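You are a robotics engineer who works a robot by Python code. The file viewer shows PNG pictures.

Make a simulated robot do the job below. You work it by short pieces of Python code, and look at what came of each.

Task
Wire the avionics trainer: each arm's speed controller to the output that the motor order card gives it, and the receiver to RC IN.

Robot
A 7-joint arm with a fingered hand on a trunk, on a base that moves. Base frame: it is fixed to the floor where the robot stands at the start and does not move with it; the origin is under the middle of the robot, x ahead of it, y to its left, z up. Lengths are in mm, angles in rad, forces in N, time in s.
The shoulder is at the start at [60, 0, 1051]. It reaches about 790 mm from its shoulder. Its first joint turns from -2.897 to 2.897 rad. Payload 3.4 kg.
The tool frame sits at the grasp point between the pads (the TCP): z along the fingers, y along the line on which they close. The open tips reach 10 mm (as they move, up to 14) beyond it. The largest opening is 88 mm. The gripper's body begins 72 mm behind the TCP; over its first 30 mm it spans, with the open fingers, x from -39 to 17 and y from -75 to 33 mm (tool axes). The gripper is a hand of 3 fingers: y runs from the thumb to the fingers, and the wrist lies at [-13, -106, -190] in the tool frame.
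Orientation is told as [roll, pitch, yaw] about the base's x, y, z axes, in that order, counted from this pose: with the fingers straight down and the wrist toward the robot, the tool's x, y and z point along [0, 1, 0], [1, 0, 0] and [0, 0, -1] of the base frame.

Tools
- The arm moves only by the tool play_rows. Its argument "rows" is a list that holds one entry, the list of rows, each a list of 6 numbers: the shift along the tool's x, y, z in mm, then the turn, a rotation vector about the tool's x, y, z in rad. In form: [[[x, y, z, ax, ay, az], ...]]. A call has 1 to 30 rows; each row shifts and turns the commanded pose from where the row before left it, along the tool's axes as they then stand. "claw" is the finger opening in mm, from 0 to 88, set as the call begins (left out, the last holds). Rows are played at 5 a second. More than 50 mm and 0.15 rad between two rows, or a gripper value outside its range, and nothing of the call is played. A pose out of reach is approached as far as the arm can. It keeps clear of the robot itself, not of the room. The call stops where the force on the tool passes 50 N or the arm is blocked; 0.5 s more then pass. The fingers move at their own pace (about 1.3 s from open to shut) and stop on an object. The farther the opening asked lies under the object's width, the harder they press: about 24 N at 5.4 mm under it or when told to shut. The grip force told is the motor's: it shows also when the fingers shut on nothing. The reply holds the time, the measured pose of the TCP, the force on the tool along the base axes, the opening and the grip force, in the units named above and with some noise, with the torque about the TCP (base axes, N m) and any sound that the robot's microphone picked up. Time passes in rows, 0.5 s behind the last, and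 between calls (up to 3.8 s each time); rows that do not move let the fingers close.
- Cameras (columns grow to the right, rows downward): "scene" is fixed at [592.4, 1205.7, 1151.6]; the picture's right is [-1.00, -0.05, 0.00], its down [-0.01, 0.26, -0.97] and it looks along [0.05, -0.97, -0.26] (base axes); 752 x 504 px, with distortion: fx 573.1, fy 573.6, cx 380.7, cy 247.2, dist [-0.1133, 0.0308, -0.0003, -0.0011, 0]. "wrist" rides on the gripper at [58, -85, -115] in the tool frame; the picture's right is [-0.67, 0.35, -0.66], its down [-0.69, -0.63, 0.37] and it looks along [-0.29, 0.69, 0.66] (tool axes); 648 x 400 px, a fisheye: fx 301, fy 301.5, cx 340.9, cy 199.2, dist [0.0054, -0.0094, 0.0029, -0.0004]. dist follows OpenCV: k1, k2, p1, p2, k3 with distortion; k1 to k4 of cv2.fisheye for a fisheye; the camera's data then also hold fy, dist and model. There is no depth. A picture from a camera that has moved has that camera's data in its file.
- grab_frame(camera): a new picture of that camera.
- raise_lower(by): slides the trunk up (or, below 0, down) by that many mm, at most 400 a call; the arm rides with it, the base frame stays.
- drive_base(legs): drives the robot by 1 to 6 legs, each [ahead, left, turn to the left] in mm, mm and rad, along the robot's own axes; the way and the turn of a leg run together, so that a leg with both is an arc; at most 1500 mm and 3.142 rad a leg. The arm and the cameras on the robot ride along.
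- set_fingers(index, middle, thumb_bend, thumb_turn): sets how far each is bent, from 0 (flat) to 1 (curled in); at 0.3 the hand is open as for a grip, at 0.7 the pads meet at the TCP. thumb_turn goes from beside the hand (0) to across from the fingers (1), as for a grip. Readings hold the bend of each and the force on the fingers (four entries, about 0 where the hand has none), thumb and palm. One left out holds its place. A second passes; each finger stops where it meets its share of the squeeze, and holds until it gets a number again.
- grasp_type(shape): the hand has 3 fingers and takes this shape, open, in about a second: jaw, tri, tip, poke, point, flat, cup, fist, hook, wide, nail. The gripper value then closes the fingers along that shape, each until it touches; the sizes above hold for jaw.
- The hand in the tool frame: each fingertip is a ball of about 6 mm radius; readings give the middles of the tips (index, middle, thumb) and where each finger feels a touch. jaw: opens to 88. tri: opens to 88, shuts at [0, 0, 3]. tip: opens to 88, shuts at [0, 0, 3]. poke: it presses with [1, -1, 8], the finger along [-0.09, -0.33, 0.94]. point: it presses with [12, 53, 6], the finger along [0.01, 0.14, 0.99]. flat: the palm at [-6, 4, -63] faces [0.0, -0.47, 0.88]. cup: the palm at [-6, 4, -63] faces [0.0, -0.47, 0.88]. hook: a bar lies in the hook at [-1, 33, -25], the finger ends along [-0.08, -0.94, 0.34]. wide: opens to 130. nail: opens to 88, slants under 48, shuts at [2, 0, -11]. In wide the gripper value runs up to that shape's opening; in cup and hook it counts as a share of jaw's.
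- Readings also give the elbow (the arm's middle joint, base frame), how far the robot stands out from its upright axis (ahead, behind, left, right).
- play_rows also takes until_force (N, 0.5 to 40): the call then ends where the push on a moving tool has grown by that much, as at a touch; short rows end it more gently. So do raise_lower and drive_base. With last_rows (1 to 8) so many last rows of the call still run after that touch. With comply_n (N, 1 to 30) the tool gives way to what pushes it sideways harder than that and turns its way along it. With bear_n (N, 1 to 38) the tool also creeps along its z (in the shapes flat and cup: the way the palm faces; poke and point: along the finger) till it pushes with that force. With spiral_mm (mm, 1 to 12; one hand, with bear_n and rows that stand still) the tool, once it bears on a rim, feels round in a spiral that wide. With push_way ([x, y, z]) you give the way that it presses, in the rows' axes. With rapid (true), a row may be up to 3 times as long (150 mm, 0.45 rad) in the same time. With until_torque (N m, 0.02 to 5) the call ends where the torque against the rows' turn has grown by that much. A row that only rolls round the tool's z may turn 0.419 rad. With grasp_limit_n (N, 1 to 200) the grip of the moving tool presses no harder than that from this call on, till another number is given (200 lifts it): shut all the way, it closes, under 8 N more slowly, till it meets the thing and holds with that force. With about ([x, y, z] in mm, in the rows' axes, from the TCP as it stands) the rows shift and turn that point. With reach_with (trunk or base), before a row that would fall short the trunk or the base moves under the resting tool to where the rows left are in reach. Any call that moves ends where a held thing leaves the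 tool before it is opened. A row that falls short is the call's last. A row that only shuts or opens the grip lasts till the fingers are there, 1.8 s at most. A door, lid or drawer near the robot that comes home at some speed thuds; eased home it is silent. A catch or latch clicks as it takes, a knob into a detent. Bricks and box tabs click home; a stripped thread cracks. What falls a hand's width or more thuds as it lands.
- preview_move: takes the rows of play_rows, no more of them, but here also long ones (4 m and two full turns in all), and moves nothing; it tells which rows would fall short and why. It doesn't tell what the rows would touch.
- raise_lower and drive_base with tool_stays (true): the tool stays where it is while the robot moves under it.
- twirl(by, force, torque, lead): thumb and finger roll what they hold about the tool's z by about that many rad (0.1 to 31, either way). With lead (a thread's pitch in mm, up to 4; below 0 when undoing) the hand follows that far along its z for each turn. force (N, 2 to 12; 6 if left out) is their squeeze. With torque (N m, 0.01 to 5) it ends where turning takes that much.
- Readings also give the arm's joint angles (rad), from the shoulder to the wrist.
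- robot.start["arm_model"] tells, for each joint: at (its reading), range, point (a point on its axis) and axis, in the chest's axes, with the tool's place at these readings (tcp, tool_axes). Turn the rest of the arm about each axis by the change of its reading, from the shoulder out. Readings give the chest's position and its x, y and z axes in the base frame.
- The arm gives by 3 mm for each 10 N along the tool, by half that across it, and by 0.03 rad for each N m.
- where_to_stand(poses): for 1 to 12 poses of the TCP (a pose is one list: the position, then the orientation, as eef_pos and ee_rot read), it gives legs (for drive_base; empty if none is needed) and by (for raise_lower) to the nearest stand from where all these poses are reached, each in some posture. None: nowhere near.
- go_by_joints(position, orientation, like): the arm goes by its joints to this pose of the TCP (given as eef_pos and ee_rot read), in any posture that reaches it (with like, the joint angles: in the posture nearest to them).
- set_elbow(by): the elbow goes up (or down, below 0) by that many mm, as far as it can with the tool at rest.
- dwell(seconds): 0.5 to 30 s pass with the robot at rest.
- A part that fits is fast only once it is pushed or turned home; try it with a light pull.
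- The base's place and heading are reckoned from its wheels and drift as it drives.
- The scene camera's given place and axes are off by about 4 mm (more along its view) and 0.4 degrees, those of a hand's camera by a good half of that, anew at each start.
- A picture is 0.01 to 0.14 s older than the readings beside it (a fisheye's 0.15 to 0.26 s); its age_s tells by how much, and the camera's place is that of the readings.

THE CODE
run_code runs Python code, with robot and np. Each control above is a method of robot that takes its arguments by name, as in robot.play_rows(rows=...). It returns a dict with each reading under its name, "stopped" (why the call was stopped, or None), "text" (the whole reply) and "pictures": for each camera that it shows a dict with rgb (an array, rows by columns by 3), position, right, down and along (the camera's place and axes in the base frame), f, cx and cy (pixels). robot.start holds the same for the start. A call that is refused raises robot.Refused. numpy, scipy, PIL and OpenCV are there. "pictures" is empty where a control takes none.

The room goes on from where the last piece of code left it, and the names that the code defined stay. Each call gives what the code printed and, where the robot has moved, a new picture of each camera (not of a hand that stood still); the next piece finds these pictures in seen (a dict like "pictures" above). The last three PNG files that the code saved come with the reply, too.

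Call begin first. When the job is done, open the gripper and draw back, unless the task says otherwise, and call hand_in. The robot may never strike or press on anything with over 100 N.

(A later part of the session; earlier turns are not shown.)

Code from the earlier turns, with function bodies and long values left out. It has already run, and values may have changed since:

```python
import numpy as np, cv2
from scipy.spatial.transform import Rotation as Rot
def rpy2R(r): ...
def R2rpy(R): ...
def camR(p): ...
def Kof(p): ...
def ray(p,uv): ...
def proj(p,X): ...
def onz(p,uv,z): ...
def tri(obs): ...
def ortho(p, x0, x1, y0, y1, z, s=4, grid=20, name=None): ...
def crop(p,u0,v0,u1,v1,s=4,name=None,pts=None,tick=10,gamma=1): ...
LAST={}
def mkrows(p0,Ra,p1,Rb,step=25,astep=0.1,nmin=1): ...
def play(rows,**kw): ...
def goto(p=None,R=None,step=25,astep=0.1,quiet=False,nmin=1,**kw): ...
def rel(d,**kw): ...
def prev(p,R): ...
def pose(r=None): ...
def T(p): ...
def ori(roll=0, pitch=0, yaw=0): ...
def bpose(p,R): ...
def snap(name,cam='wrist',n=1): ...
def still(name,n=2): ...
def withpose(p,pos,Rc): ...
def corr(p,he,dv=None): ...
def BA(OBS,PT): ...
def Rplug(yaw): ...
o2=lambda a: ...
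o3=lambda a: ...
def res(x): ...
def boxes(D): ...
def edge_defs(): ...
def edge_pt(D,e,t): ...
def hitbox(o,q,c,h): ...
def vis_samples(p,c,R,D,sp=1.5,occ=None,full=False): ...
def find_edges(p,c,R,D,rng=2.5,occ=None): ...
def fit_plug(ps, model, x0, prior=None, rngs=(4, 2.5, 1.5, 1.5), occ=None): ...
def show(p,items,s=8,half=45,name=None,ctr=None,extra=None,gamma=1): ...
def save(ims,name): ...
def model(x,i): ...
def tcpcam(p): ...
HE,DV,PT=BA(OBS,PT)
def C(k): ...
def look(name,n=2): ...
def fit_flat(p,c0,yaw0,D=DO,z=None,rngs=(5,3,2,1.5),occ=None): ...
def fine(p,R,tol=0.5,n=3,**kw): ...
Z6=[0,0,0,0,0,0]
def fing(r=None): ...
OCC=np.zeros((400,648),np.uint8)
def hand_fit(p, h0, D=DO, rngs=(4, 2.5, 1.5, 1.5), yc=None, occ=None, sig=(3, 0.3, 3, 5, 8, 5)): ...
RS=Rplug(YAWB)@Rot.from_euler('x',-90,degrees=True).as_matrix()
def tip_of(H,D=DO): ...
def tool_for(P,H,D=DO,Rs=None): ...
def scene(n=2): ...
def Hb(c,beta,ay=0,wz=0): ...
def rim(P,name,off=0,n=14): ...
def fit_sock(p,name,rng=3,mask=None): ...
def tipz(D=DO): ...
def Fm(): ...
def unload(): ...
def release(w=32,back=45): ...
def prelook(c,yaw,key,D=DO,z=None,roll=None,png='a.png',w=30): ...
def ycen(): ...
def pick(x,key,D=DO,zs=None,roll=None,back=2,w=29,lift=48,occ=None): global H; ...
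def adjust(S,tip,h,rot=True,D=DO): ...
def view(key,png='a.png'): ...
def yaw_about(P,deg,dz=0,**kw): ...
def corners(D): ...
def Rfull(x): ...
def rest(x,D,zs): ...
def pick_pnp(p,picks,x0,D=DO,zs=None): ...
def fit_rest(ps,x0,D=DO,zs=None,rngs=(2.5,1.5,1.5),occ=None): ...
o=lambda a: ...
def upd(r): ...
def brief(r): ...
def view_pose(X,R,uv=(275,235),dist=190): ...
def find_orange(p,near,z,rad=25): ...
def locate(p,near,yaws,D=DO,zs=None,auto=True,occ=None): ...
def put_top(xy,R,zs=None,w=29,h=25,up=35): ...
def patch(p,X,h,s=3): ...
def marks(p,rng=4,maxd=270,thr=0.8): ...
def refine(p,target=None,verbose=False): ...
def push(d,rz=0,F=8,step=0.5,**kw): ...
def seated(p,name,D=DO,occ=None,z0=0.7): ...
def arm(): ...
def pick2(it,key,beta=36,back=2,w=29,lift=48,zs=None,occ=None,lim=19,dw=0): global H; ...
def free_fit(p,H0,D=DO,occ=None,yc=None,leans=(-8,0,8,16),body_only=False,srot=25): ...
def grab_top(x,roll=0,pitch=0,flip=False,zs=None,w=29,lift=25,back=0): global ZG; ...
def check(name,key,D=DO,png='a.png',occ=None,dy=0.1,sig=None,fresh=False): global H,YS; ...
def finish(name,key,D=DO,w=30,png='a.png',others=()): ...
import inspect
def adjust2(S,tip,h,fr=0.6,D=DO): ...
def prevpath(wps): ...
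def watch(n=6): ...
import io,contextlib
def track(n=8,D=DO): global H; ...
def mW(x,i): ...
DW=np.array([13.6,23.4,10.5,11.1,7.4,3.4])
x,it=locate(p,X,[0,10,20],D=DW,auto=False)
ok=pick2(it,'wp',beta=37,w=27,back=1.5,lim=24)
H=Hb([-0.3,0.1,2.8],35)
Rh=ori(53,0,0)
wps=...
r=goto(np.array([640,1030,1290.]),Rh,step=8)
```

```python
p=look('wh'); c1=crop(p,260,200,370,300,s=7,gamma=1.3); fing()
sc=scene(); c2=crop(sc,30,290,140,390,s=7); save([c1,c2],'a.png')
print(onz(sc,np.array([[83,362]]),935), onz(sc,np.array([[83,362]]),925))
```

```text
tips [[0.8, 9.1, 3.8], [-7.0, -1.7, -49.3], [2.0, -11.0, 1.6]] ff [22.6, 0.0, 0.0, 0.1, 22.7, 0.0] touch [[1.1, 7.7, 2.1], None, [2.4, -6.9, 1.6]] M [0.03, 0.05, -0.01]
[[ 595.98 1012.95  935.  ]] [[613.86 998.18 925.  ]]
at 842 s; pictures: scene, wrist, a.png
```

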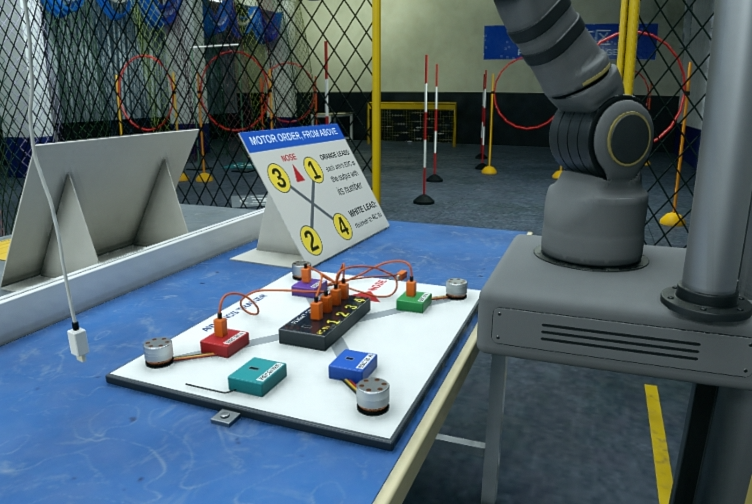

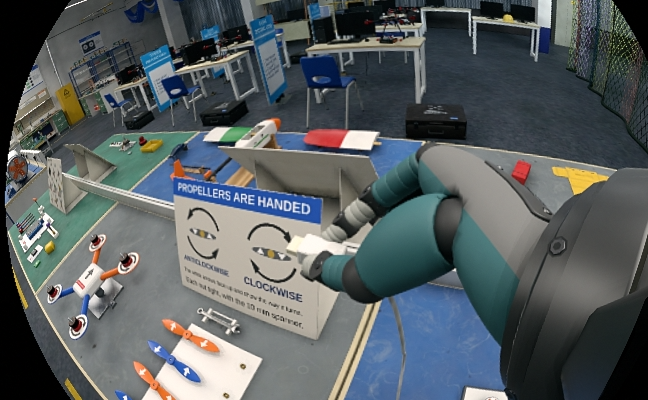

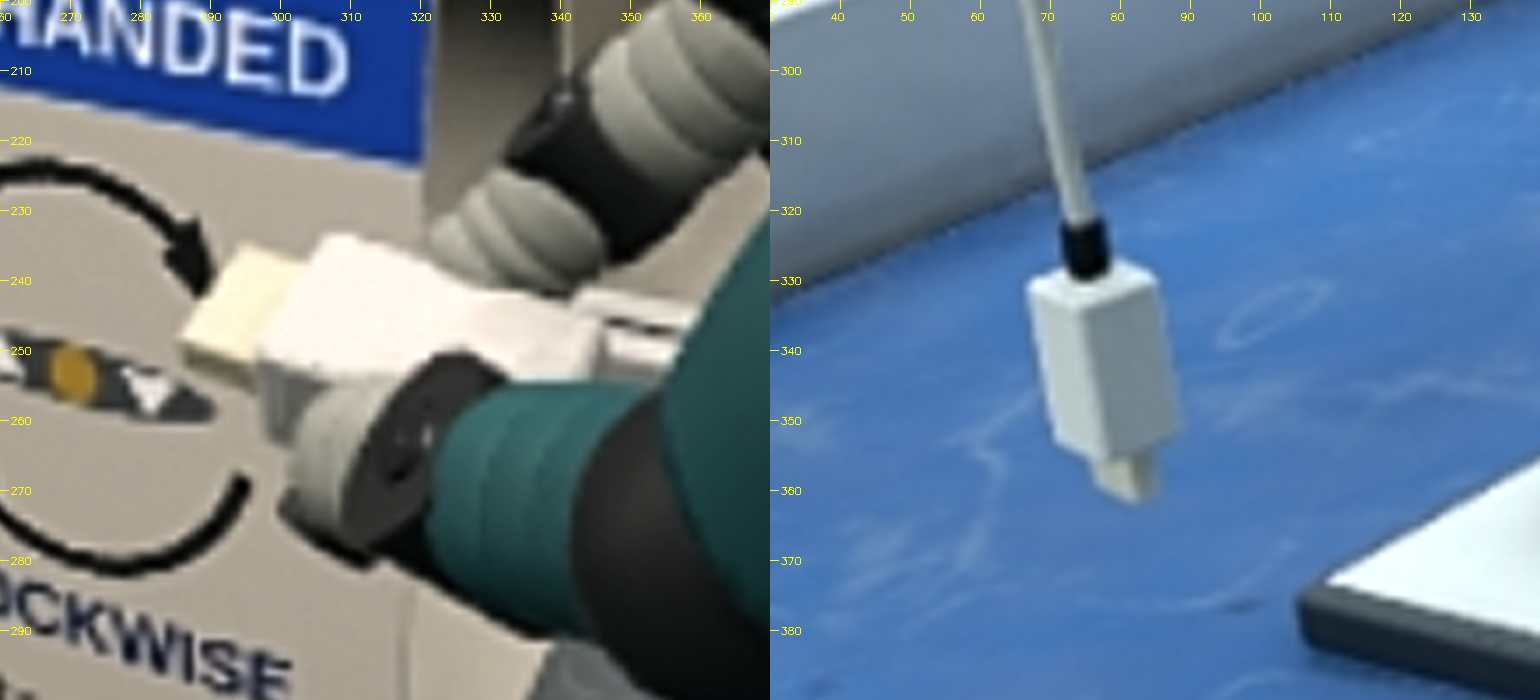

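```python
def hang_fit(sc,X0):
    out=[]
    for s in range(0,180,20):
        m=lambda x,i:(np.array([X0[0],X0[1],X0[2]])+sc['right']*x[0]+sc['down']*x[1],Rot.from_euler('z',x[2],degrees=True).as_matrix()@RS,DW)
        try:
            x,q=fit_plug([sc],m,[0,0,s],rngs=(3,2,1.5,1.5)); out.append((q[0]/(1+3*q[1]),x,q,m(x,0)))
        except Exception as e: print(e)
    out.sort(key=lambda t:-t[0])
    for o in out[:5]: print(o[1],o[2])
    return out[0]
X0=onz(sc,np.array([[77.5,341]]),929)[0]; print(X0)
o=hang_fit(sc,X0); show(sc,[o[3]],half=30,s=12,name='a.png')
```

```text
[648.19 972.2  929.  ]
[  0.06   0.61 -10.76] (99, 0.23)
[  0.06   0.61 169.24] (99, 0.23)
[  0.06   0.61 -10.76] (99, 0.24)
[ 0.87  0.68 87.88] (95, 0.28)
[ 0.72  0.41 88.53] (91, 0.3)
at 842 s; pictures: a.png
```

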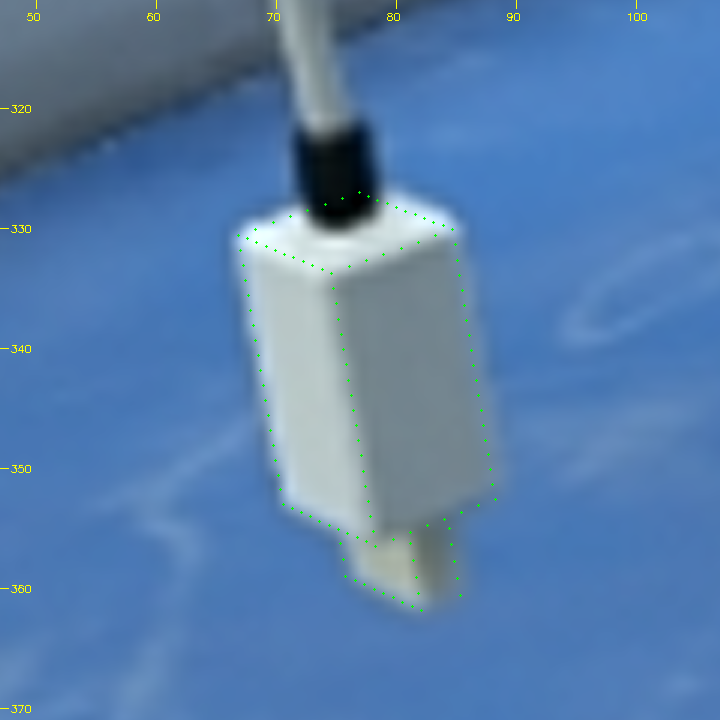

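```python
prevpath([([680,1058,1215],Rh),([680,1058,1200],Rh),([655,1005,1150],Rh)])
r=goto(np.array([680,1058,1225.]),Rh,step=5); arm()
upd(robot.dwell(seconds=2.5))
r=goto(np.array([680,1058,1203.]),Rh,step=3)
sc=scene(); c1=crop(sc,0,340,140,470,s=6)
r=goto(np.array([665,1025,1180.]),Rh,step=3)
sc=scene(); c2=crop(sc,0,340,140,470,s=6); save([c1,c2],'a.png'); fing()
```

```text
3 every row is in reach
fingertips at the last pose, as now bent (base frame): [[939.0, 759.0, 1150.0], [914.0, 718.0, 1175.0], [920.0, 765.0, 1152.0]]
t 845.5 pos [ 680.2 1058.4 1227.6] rpy [52.8 -0.3  0.2] F [0.3 0.5 0.7] w 8.3 g 23.6 stop  []
q [-0.696, 0.78, 0.122, 0.703, -0.007, 0.593, 1.047] elbow [ 347.47  688.09 1267.7 ] chest z 1109.2
t 850.5 pos [ 679.9 1059.3 1203.1] rpy [53.2 -0.3 -0.5] F [-0.7  0.5 -0.3] w 8.0 g 24.0 stop  []
t 854.5 pos [ 664.4 1024.9 1178.3] rpy [53.   0.2  0.2] F [-0.5  0.5 -0.5] w 8.3 g 24.2 stop  []
tips [[0.8, 9.1, 3.8], [-7.0, -1.7, -49.3], [-1.0, -12.0, 2.1]] ff [23.9, 0.1, 0.1, 0.0, 23.9, 0.0] touch [[0.7, 5.4, 3.1], None, [-2.3, -7.8, 2.0]] M [0.02, 0.0, 0.0]
at 855 s; pictures: scene, wrist, a.png
```

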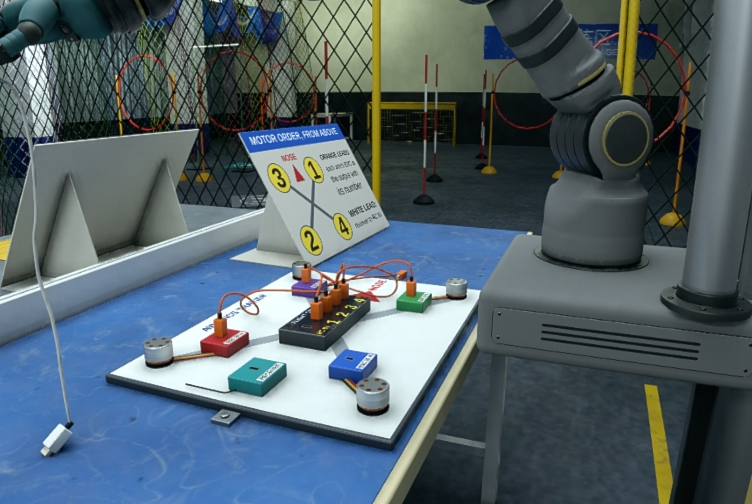

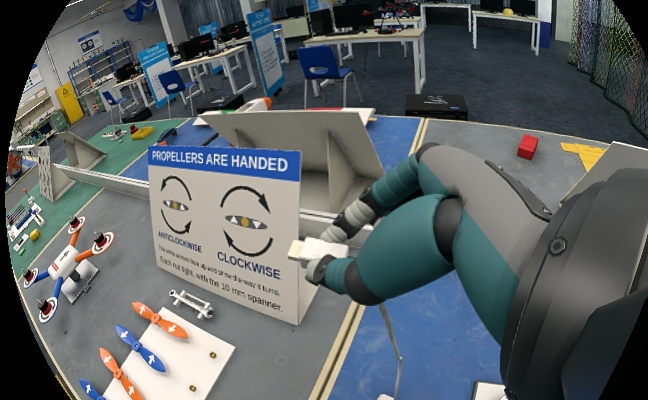

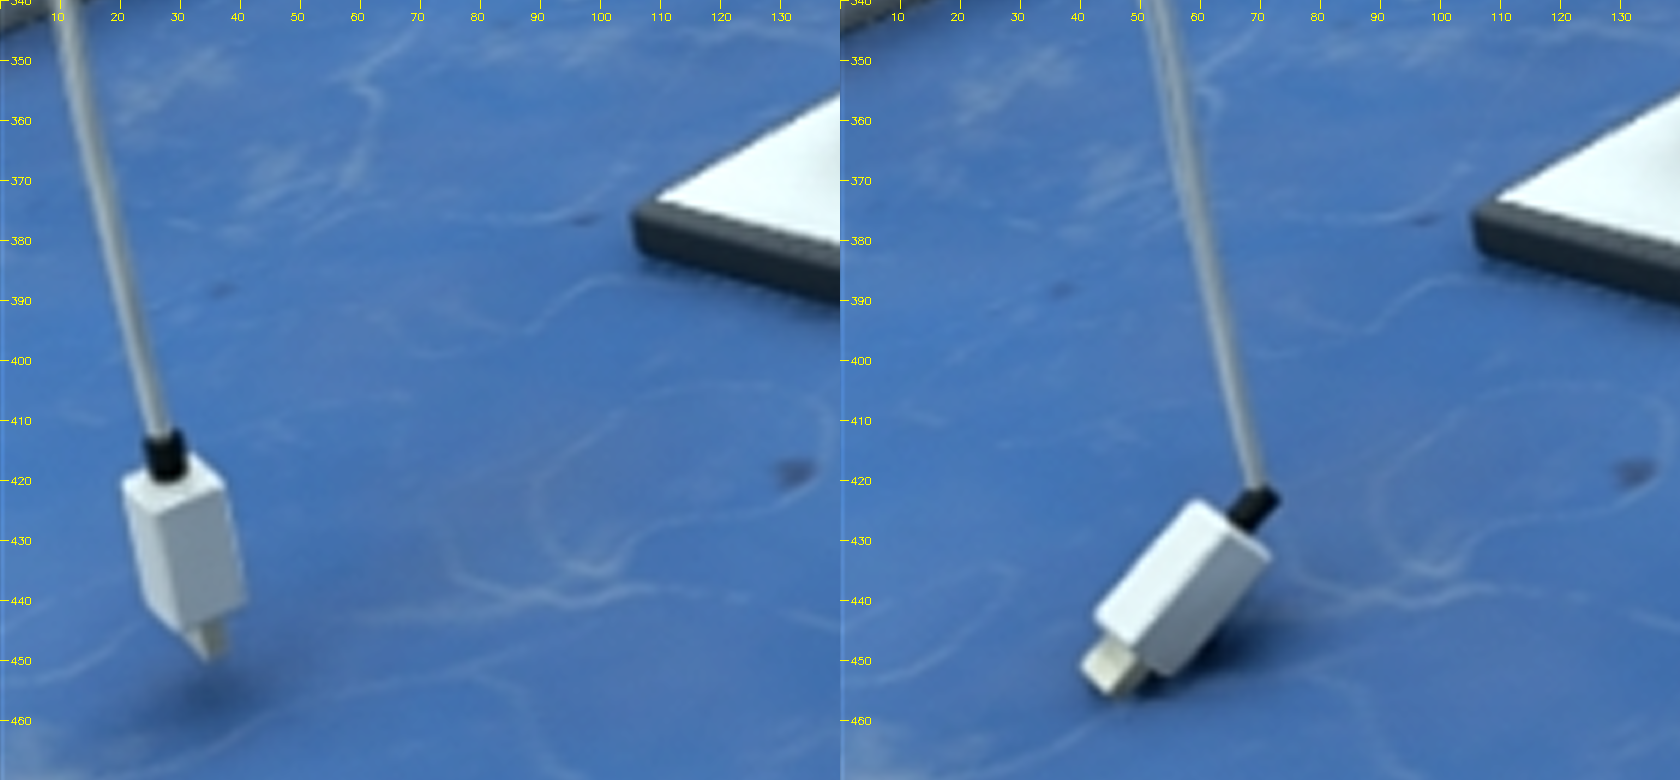

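```python
r=goto(np.array([645,985,1140.]),Rh,step=5)
r=goto(np.array([615,930,1090.]),ori(40,0,0),step=8); arm()
r=robot.raise_lower(by=-50); upd(r); brief(r)
pt,Rt=tool_for(PT['recv']+[0,0,22],H,D=DW)
wps=[([590,870,1000],ori(5,0,0)),(pt+[10,0,70],Rt)]
prevpath(wps+[(pt,Rt),(pt-[0,0,30],Rt)])
r=goto(np.array(wps[0][0],float),wps[0][1],step=10); arm(); fing()
```

```text
t 861.4 pos [ 644.3  985.2 1141.6] rpy [53.   0.2  0.2] F [ 0.   0.6 -0.6] w 7.8 g 24.0 stop  []
t 864.4 pos [ 615.6  928.3 1088.6] rpy [39.9  0.1 -0. ] F [ 0.2  0.5 -0.8] w 7.6 g 24.1 stop  []
q [-0.518, 0.307, 0.169, 1.77, 0.01, 0.159, 0.874] elbow [ 288.85  612.41 1347.5 ] chest z 1109.2
t 865.7 pos [ 614.9  928.5 1040.1] rpy [39.9  0.1 -0. ] F [ 0.   0.6 -0.1] w 7.6 g 24.1 stop  []
6 every row is in reach
fingertips at the last pose, as now bent (base frame): [[783.0, 617.0, 859.0], [780.0, 643.0, 907.0], [765.0, 624.0, 860.0]]
t 868.6 pos [589.4 871.5 999.4] rpy [ 4.8 -0.1 -0.2] F [-0.1 -0.1 -1. ] w 8.4 g 23.9 stop  []
q [-0.986, 0.332, -0.23, 1.703, -0.527, 0.648, 1.154] elbow [ 262.69  643.94 1292.6 ] chest z 1058.7
tips [[0.8, 9.1, 3.8], [-7.0, -1.7, -49.3], [6.4, -10.0, 1.9]] ff [23.5, 0.1, 0.0, 0.0, 23.4, 0.1] touch [[1.6, 6.8, 2.4], None, [4.9, -6.8, 2.7]] M [0.02, -0.01, 0.01]
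at 869 s; pictures: scene, wrist
```

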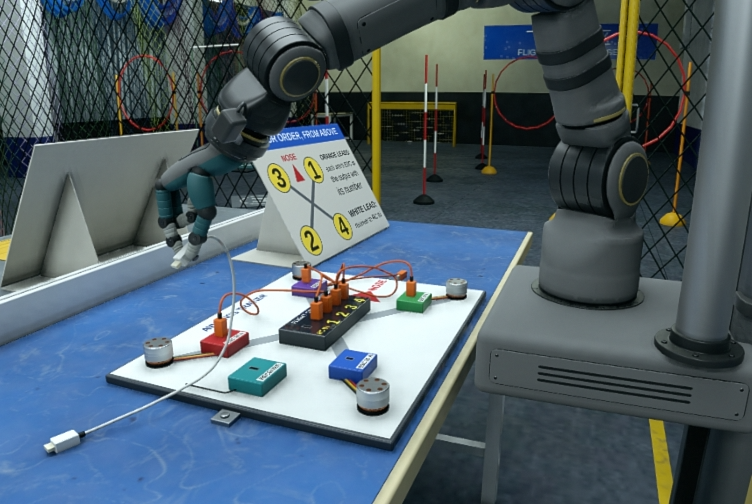

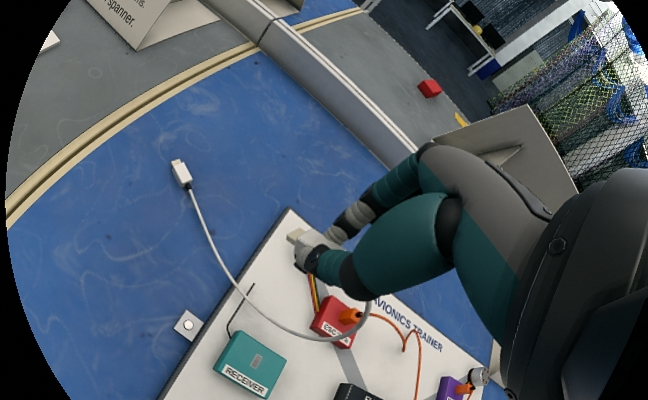

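```python
p=look('wt'); c1=crop(p,260,200,370,300,s=7,gamma=1.3); fing()
r=play([Z6]*4,claw=0,grasp_limit_n=12); brief(r); fing()
p=look('wt2'); c2=crop(p,260,200,370,300,s=7,gamma=1.3); fing(); save([c1,c2],'a.png')
```

```text
tips [[0.8, 9.1, 3.8], [-7.0, -1.7, -49.3], [1.6, -10.6, 2.1]] ff [24.0, 0.0, 0.0, 0.1, 24.0, 0.0] touch [[0.9, 6.4, 3.4], None, [0.6, -6.5, 2.2]] M [-0.02, 0.01, 0.0]
t 874.6 pos [588.5 871.8 999.9] rpy [ 4.8 -0.1 -0.2] F [-0.5 -0.9  1.5] w 9.6 g 12.9 stop  []
tips [[0.8, 9.1, 3.8], [-7.0, -1.7, -49.3], [1.9, -11.5, 2.0]] ff [11.7, 0.1, 0.1, 0.0, 11.7, 0.0] touch [[1.4, 5.8, 3.1], None, [1.9, -7.9, 2.3]] M [0.0, 0.01, 0.0]
tips [[3.3, 9.4, 3.5], [-7.0, -1.7, -49.3], [-0.4, -10.7, 1.9]] ff [11.2, 0.0, 0.0, 0.1, 10.9, 0.1] touch [[3.3, 6.6, 2.8], None, [2.0, -7.0, 2.8]] M [-0.03, 0.0, -0.03]
at 876 s; pictures: scene, wrist, a.png
```

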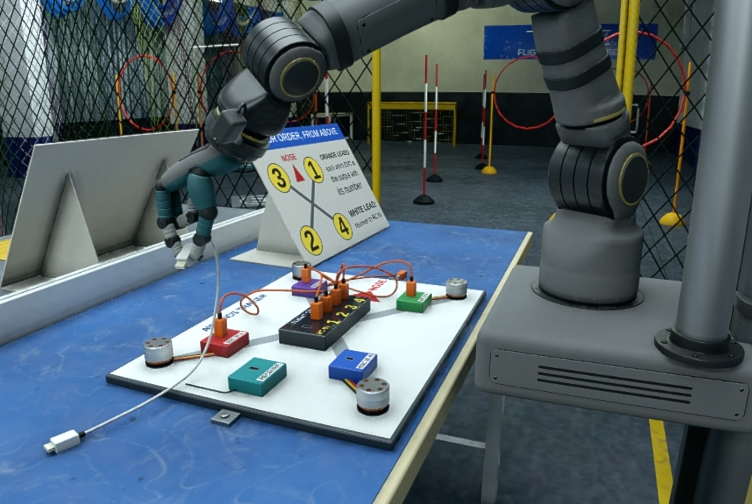

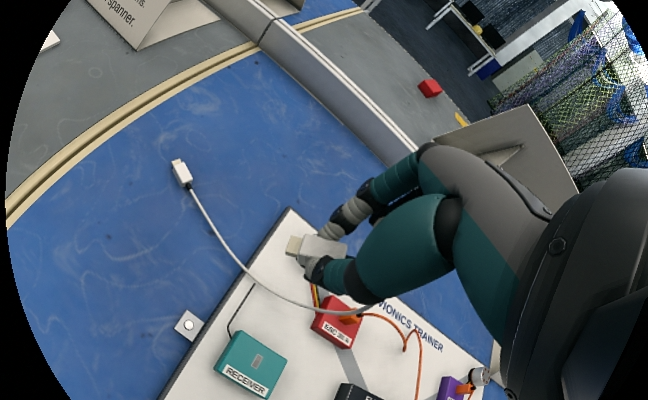

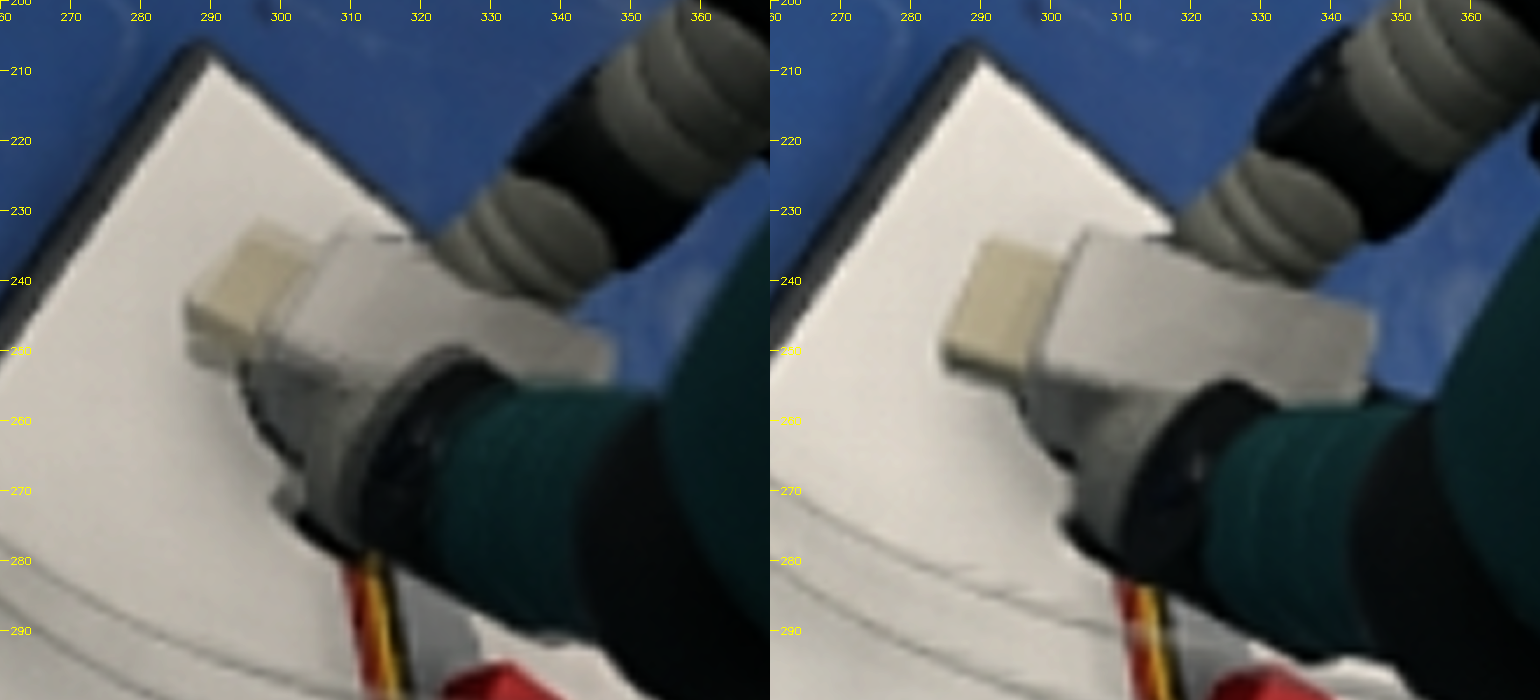

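```python
for i in range(12):
    upd(robot.dwell(seconds=0.5)); print(LAST['clock'],LAST['grasp_force'],LAST['gripper_width'],LAST['fingertips'][0],LAST['fingertips'][2])
p=look('wt3'); c1=crop(p,260,200,370,300,s=7,gamma=1.0,name='a.png')
```

```text
877.5 12.2 10.6 [0.8, 10.1, 3.3] [1.0, -11.2, 2.1]
878.0 12.0 10.6 [0.8, 10.1, 3.3] [1.0, -11.2, 2.1]
878.5 12.1 10.6 [0.8, 10.1, 3.3] [1.0, -11.2, 2.1]
879.0 12.6 10.6 [0.8, 10.1, 3.3] [1.0, -11.2, 2.1]
879.5 11.8 10.6 [0.8, 10.1, 3.3] [1.0, -11.2, 2.1]
880.0 12.1 10.6 [0.8, 10.1, 3.3] [1.0, -11.2, 2.1]
880.5 11.4 10.6 [0.8, 10.1, 3.3] [1.0, -11.2, 2.1]
881.0 11.8 10.6 [0.8, 10.1, 3.3] [1.0, -11.2, 2.1]
881.5 11.9 10.6 [0.8, 10.1, 3.3] [1.0, -11.2, 2.1]
882.1 12.3 10.9 [0.8, 10.1, 3.3] [1.7, -11.5, 1.6]
882.7 12.4 11.2 [0.8, 10.1, 3.3] [2.7, -11.2, 1.2]
883.3 11.9 10.4 [0.6, 9.6, 2.2] [2.4, -11.1, 2.4]
at 884 s; pictures: scene, wrist, a.png
```

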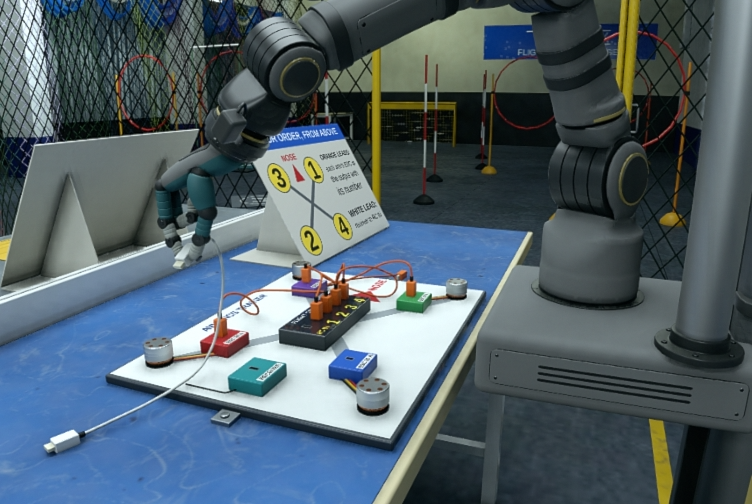

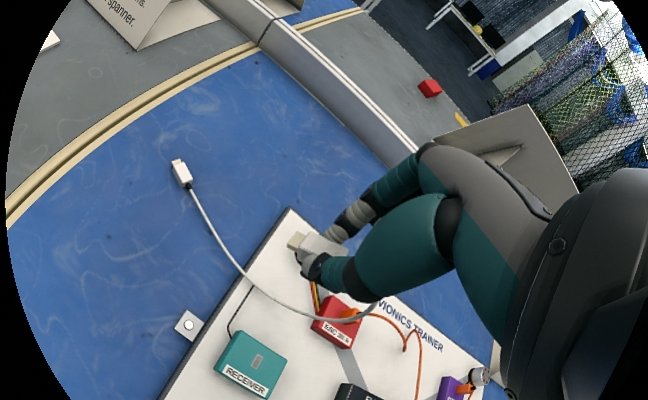

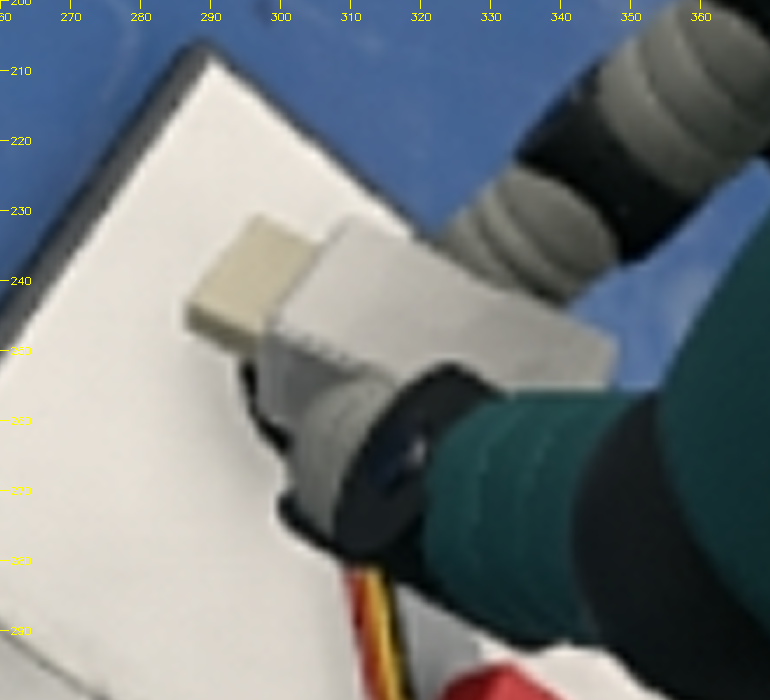

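```python
r=goto(np.array([575,835,950.]),ori(-25,0,0),step=10); arm(); fing()
r=goto(pt+[0,0,15],Rt,step=8,until_force=4); arm(); fing()
for i in range(6):
    upd(robot.dwell(seconds=0.5)); print(LAST['clock'],LAST['grasp_force'],LAST['gripper_width'],LAST['fingertips'][0],LAST['fingertips'][2])
p=look('wt4'); c1=crop(p,240,190,370,300,s=7,gamma=1.0,name='a.png')
```

```text
t 886.0 pos [577.  832.8 949.4] rpy [-24.8   0.   -0.2] F [-0.3  0.   0.2] w 10.6 g 12.3 stop  []
q [-1.117, 0.557, -0.272, 1.59, -0.738, 0.995, 1.148] elbow [ 272.46  701.98 1259.9 ] chest z 1058.7
tips [[1.9, 10.5, 2.7], [-7.0, -1.7, -49.3], [2.4, -11.1, 2.4]] ff [10.4, 0.0, 0.1, 0.0, 10.6, 0.0] touch [[1.8, 7.1, 3.9], None, [1.1, -6.6, 1.6]] M [0.03, 0.01, -0.04]
t 888.6 pos [548.8 828.9 908.2] rpy [-35.    0.3  -0.6] F [ 0.   0.3 -0.2] w 10.6 g 12.3 stop  []
q [-1.194, 0.686, -0.271, 1.59, -0.785, 1.096, 1.213] elbow [ 274.01  728.31 1240.6 ] chest z 1058.7
tips [[1.9, 10.5, 2.7], [-7.0, -1.7, -49.3], [2.4, -11.1, 2.4]] ff [10.5, 0.1, 0.0, 0.0, 10.4, 0.0] touch [[2.0, 7.1, 3.2], None, [2.5, -5.9, 1.9]] M [0.01, -0.02, -0.01]
889.2 11.9 10.6 [1.9, 10.5, 2.7] [2.4, -11.1, 2.4]
889.7 12.3 10.6 [1.9, 10.5, 2.7] [2.4, -11.1, 2.4]
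890.2 11.5 10.6 [1.9, 10.5, 2.7] [2.4, -11.1, 2.4]
890.8 11.7 10.6 [1.9, 10.5, 2.7] [2.4, -11.1, 2.4]
891.3 11.9 10.6 [1.9, 10.5, 2.7] [2.4, -11.1, 2.4]
891.8 11.5 10.6 [1.9, 10.5, 2.7] [2.4, -11.1, 2.4]
at 892 s; pictures: scene, wrist, a.png
```

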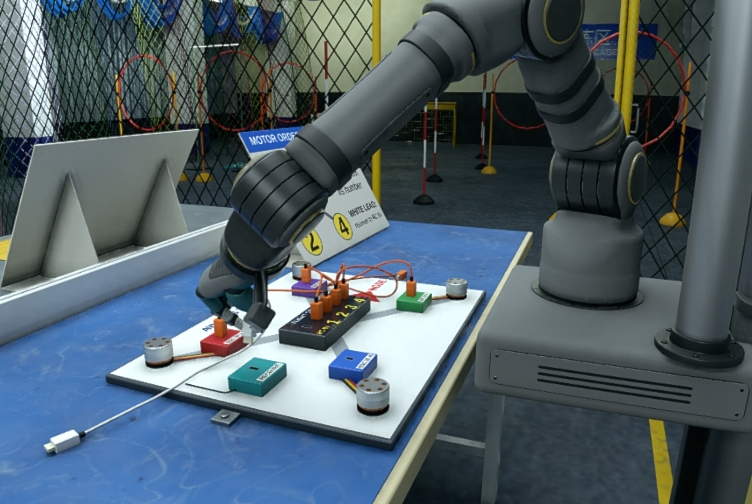

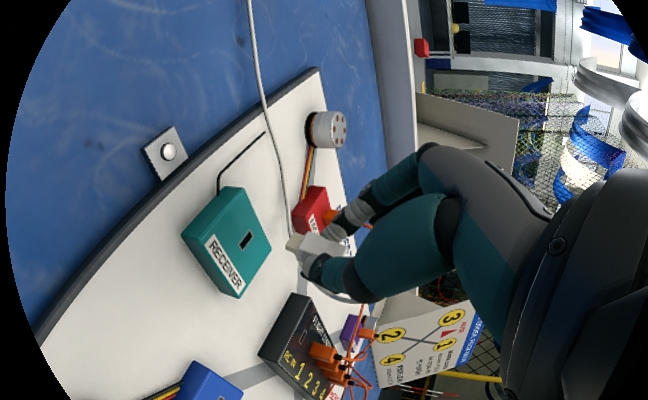

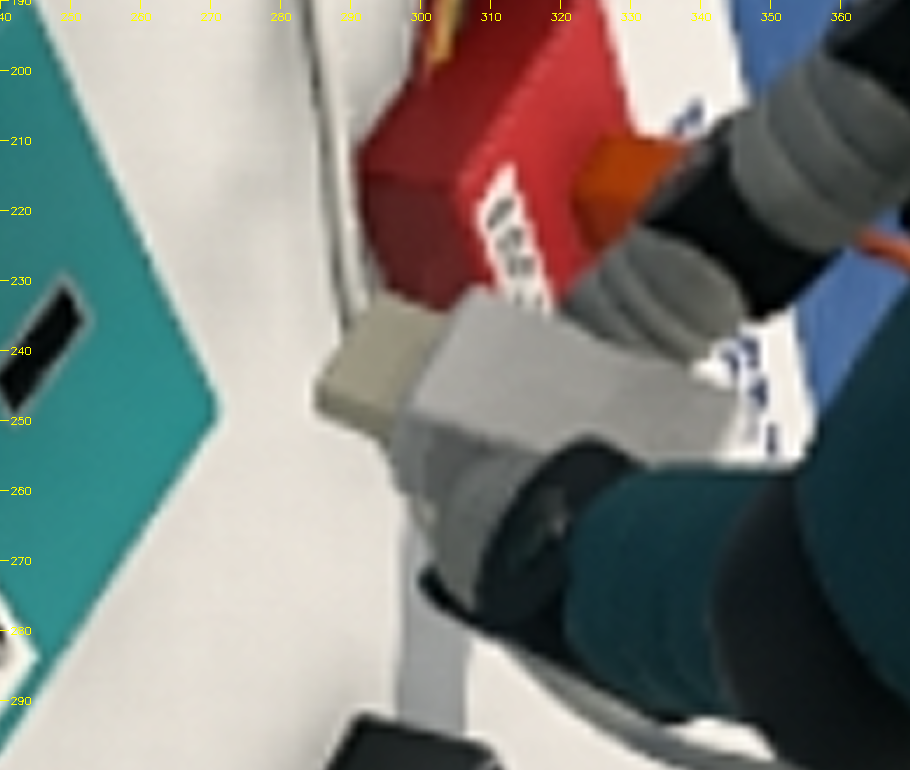

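```python
ys=[]
for i in range(6):
    upd(robot.dwell(seconds=0.5)); ys.append(ycen())
print(ys,np.mean(ys))
p=look('wt5',n=3); yc=np.mean(ys)+0.1
res=[]
for b in (30,38,45):
  for ay in (0,8,14):
    for wz in (0,10):
      with contextlib.redirect_stdout(io.StringIO()) as f:
        h,it=hand_fit(p,Hb([1.5,yc,3.5],b,ay,wz),D=DW,yc=yc,sig=(3,0.03,3,15,15,15),rngs=(4,3,2,1.5,1.5))
      res.append((f.getvalue(),h,it)); print(b,ay,wz,f.getvalue().strip()[9:])
```

```text
[0.0, 0.7999999999999998, 0.3500000000000001, 0.3500000000000001, -0.050000000000000266, -0.10000000000000009] 0.22499999999999995
30 0 0 [  0.02  -0.    -1.2  -23.87  -3.67 -16.51] (32, 0.33) c [1.52 0.32 2.3 ] beta 29.3 a_y 12.7 w [ 0.29  0.87 -0.39] tip [10.63  4.56 18.55]
30 0 10 [-0.16 -0.    1.1  -4.43 -2.56  7.81] (40, 0.43) c [1.34 0.32 4.6 ] beta 27.1 a_y 7.6 w [-0.28  0.96  0.  ] tip [ 9.97  2.86 21.45]
30 8 0 [ 0.66 -0.    0.91  2.   12.18  5.77] (49, 0.27) c [2.16 0.32 4.41] beta 41.3 a_y 9.7 w [-0.19  0.98 -0.06] tip [14.58  3.56 18.55]
30 8 10 [-0.14 -0.    1.11  2.33 -0.47  3.81] (38, 0.39) c [1.36 0.32 4.61] beta 27.5 a_y 7.6 w [-0.28  0.96  0.  ] tip [10.11  2.86 21.4 ]
30 14 0 [ 0.1  -0.    0.5   9.64 18.19 -1.11] (51, 0.26) c [1.6  0.32 4.  ] beta 47.3 a_y 5.8 w [-0.14  0.99 -0.  ] tip [15.57  2.26 16.88]
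30 14 10 [-0.39 -0.    0.74  9.27  3.97 -1.03] (42, 0.45) c [1.11 0.32 4.24] beta 30.9 a_y 5.2 w [-0.25  0.97  0.05] tip [10.88  2.05 20.56]
38 0 0 [ -0.21  -0.     0.33 -10.06  14.25  -9.16] (50, 0.43) c [1.29 0.32 3.83] beta 52.4 a_y 0.6 w [ 0.14  0.97 -0.19] tip [16.42  0.52 15.49]
38 0 10 [ 0.1   0.    0.47 -7.27  9.18  0.38] (51, 0.28) c [1.6  0.33 3.97] beta 47.4 a_y 5.6 w [-0.14  0.99  0.  ] tip [15.6   2.19 16.83]
38 8 0 [-0.53 -0.    0.07 11.1  21.92 -4.14] (57, 0.26) c [0.97 0.32 3.57] beta 59.7 a_y -2.4 w [-0.01  0.99  0.1 ] tip [17.45 -0.46 13.2 ]
38 8 10 [ -0.6   -0.     0.02   3.34  22.08 -10.11] (59, 0.24) c [0.9  0.32 3.52] beta 59.0 a_y -1.8 w [-0.03  0.99  0.1 ] tip [17.26 -0.27 13.36]
38 14 0 [-0.53 -0.    0.07 15.05 22.11 -8.67] (57, 0.26) c [0.97 0.32 3.57] beta 59.7 a_y -2.3 w [-0.01  0.99  0.1 ] tip [17.45 -0.46 13.2 ]
38 14 10 [ -0.53  -0.     0.04   7.39  23.46 -15.19] (55, 0.25) c [0.97 0.32 3.54] beta 59.6 a_y -2.3 w [-0.01  0.99  0.1 ] tip [17.43 -0.45 13.19]
45 0 0 [-0.53 -0.    0.07  5.91 14.67  1.47] (57, 0.26) c [0.97 0.32 3.57] beta 59.8 a_y -2.4 w [-0.01  0.99  0.1 ] tip [17.47 -0.49 13.17]
45 0 10 [-0.53 -0.    0.08 -1.88 14.87 -4.54] (57, 0.23) c [0.97 0.32 3.58] beta 59.8 a_y -2.4 w [-0.01  0.99  0.11] tip [17.46 -0.49 13.18]
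45 8 0 [-0.59 -0.    0.04 10.27 14.09 -4.27] (58, 0.22) c [0.91 0.32 3.54] beta 58.8 a_y -1.7 w [-0.02  0.99  0.1 ] tip [17.24 -0.23 13.42]
45 8 10 [ -0.53  -0.     0.07   2.86  15.81 -10.81] (57, 0.25) c [0.97 0.32 3.57] beta 59.7 a_y -2.3 w [-0.01  0.99  0.1 ] tip [17.44 -0.46 13.21]
45 14 0 [-0.59 -0.    0.04 13.98 14.31 -9.  ] (58, 0.22) c [0.91 0.32 3.54] beta 58.8 a_y -1.7 w [-0.02  0.99  0.1 ] tip [17.25 -0.24 13.42]
45 14 10 [ -0.53  -0.     0.04   6.43  16.52 -15.56] (55, 0.25) c [0.97 0.32 3.54] beta 59.6 a_y -2.3 w [-0.01  0.99  0.1 ] tip [17.44 -0.45 13.19]
at 896 s; pictures: scene, wrist
```

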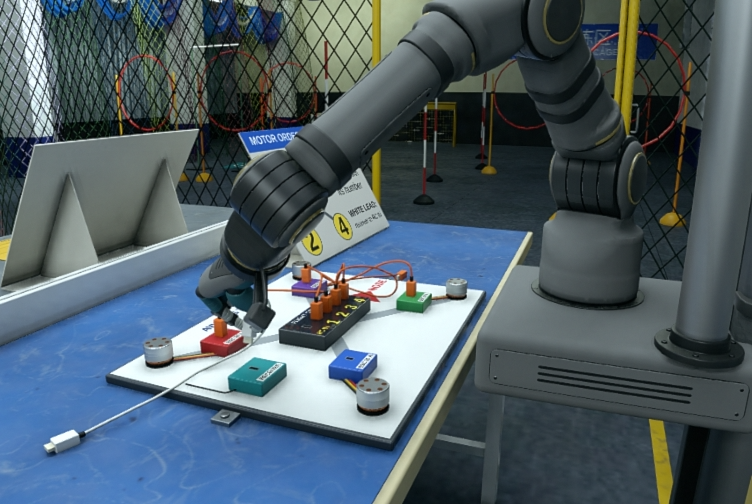

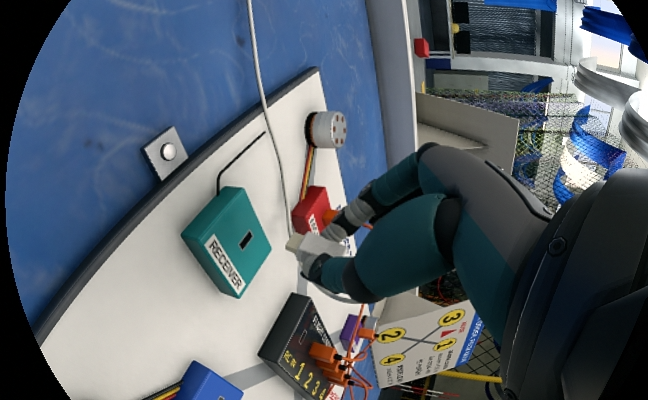

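```python
h,it=res[14][1],res[14][2]; print(res[14][0])
sc=scene()
save([show(p,[it],half=42,s=9),show(sc,[it],half=42,s=9,gamma=0.8)],'a.png')
Hn=Hb(h[0],58)
pt,Rt=tool_for(PT['recv']+[0,0,22],Hn,D=DW); print(pt,np.degrees(R2rpy(Rt)))
prevpath([(pt+[0,0,15],Rt),(pt,Rt),(pt-[0,0,30],Rt)])
```

```text
hand fit [-0.59 -0.    0.04 10.27 14.09 -4.27] (58, 0.22) c [0.91 0.32 3.54] beta 58.8 a_y -1.7 w [-0.02  0.99  0.1 ] tip [17.24 -0.23 13.42]

[548.54 827.13 894.1 ] [-58.     0.    -0.85]
4 every row is in reach
fingertips at the last pose, as now bent (base frame): [[783.0, 615.0, 861.0], [784.0, 656.0, 896.0], [763.0, 622.0, 861.0]]
at 896 s; pictures: scene, wrist, a.png
```

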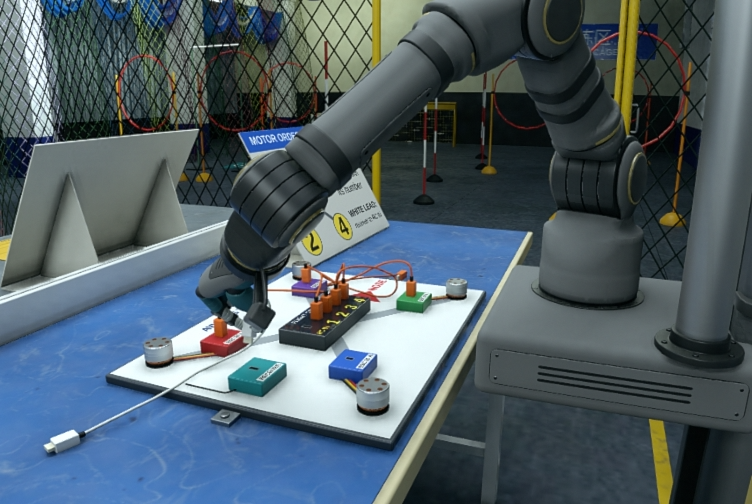

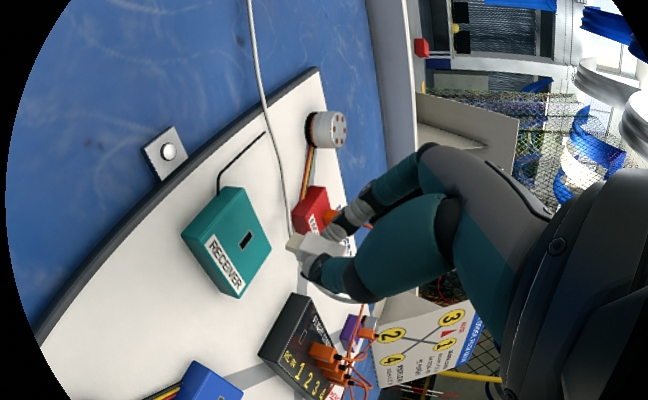

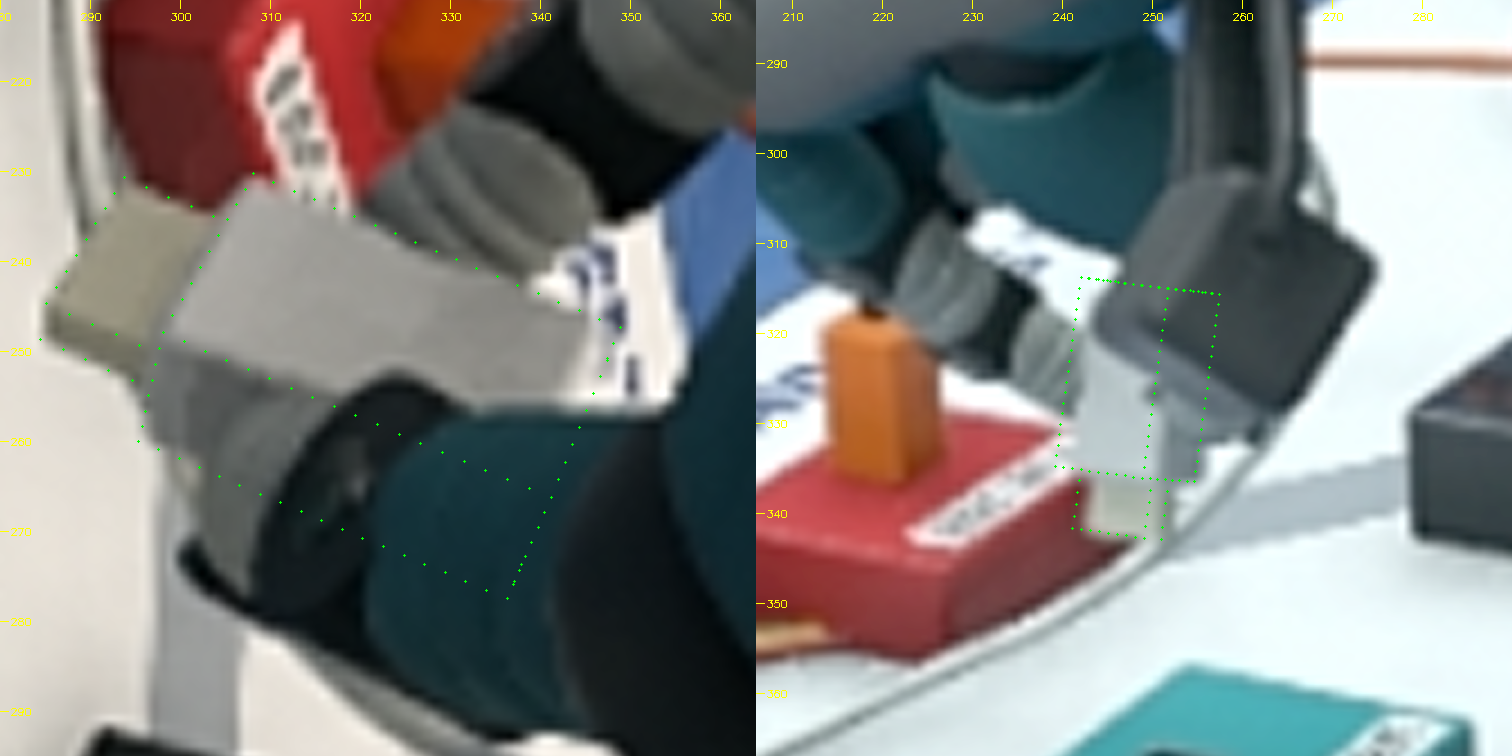

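```python
H=Hb(h[0],54)
pt,Rt=tool_for(PT['recv']+[0,0,18],H,D=DW)
r=goto(pt+[0,0,14],Rt,step=6,until_force=4); arm()
r=goto(pt,Rt,step=5,until_force=4); arm(); fing()
S,tip=check('recv','wa',D=DW,fresh=True)
sc=scene(); crop(sc,200,290,310,400,s=7,gamma=0.8,name='b.png')
```

```text
t 897.2 pos [547.9 826.3 904.1] rpy [-53.9  -0.2  -0.6] F [-0.5  0.4  0.4] w 10.6 g 12.3 stop  []
q [-1.23, 0.915, -0.278, 1.358, -0.826, 1.368, 1.065] elbow [ 276.5   762.18 1194.1 ] chest z 1058.7
t 898.5 pos [548.1 827.3 889.2] rpy [-54.2   0.1  -1.1] F [-0.1 -0.3  0.2] w 10.1 g 12.1 stop  []
q [-1.222, 0.958, -0.272, 1.33, -0.817, 1.368, 1.073] elbow [ 280.53  768.61 1183.2 ] chest z 1058.7
tips [[1.9, 10.5, 2.7], [-7.0, -1.7, -49.3], [1.0, -11.6, 1.1]] ff [10.4, 0.0, 0.0, 0.1, 10.4, 0.1] touch [[1.8, 6.1, 2.8], None, [1.1, -6.6, 3.2]] M [0.01, 0.02, 0.02]
refine marks 2 d [-0.66 -0.21  0.65] [-0.01  0.01  0.  ]
hand fit [-0.25 -0.    0.13 -0.03  5.23 -6.75] (47, 0.29) c [0.78 0.15 3.43] beta 59.1 a_y -5.6 w [ 0.12  0.99 -0.01] tip [17.08 -1.72 13.21]
yc 0.15 TIP-SOCKET [-3.01  1.61 17.52] CENTRE [-1.15 -0.03] rot err [5.11 5.44 3.73]
at 900 s; pictures: scene, wrist, a.png, b.png
```

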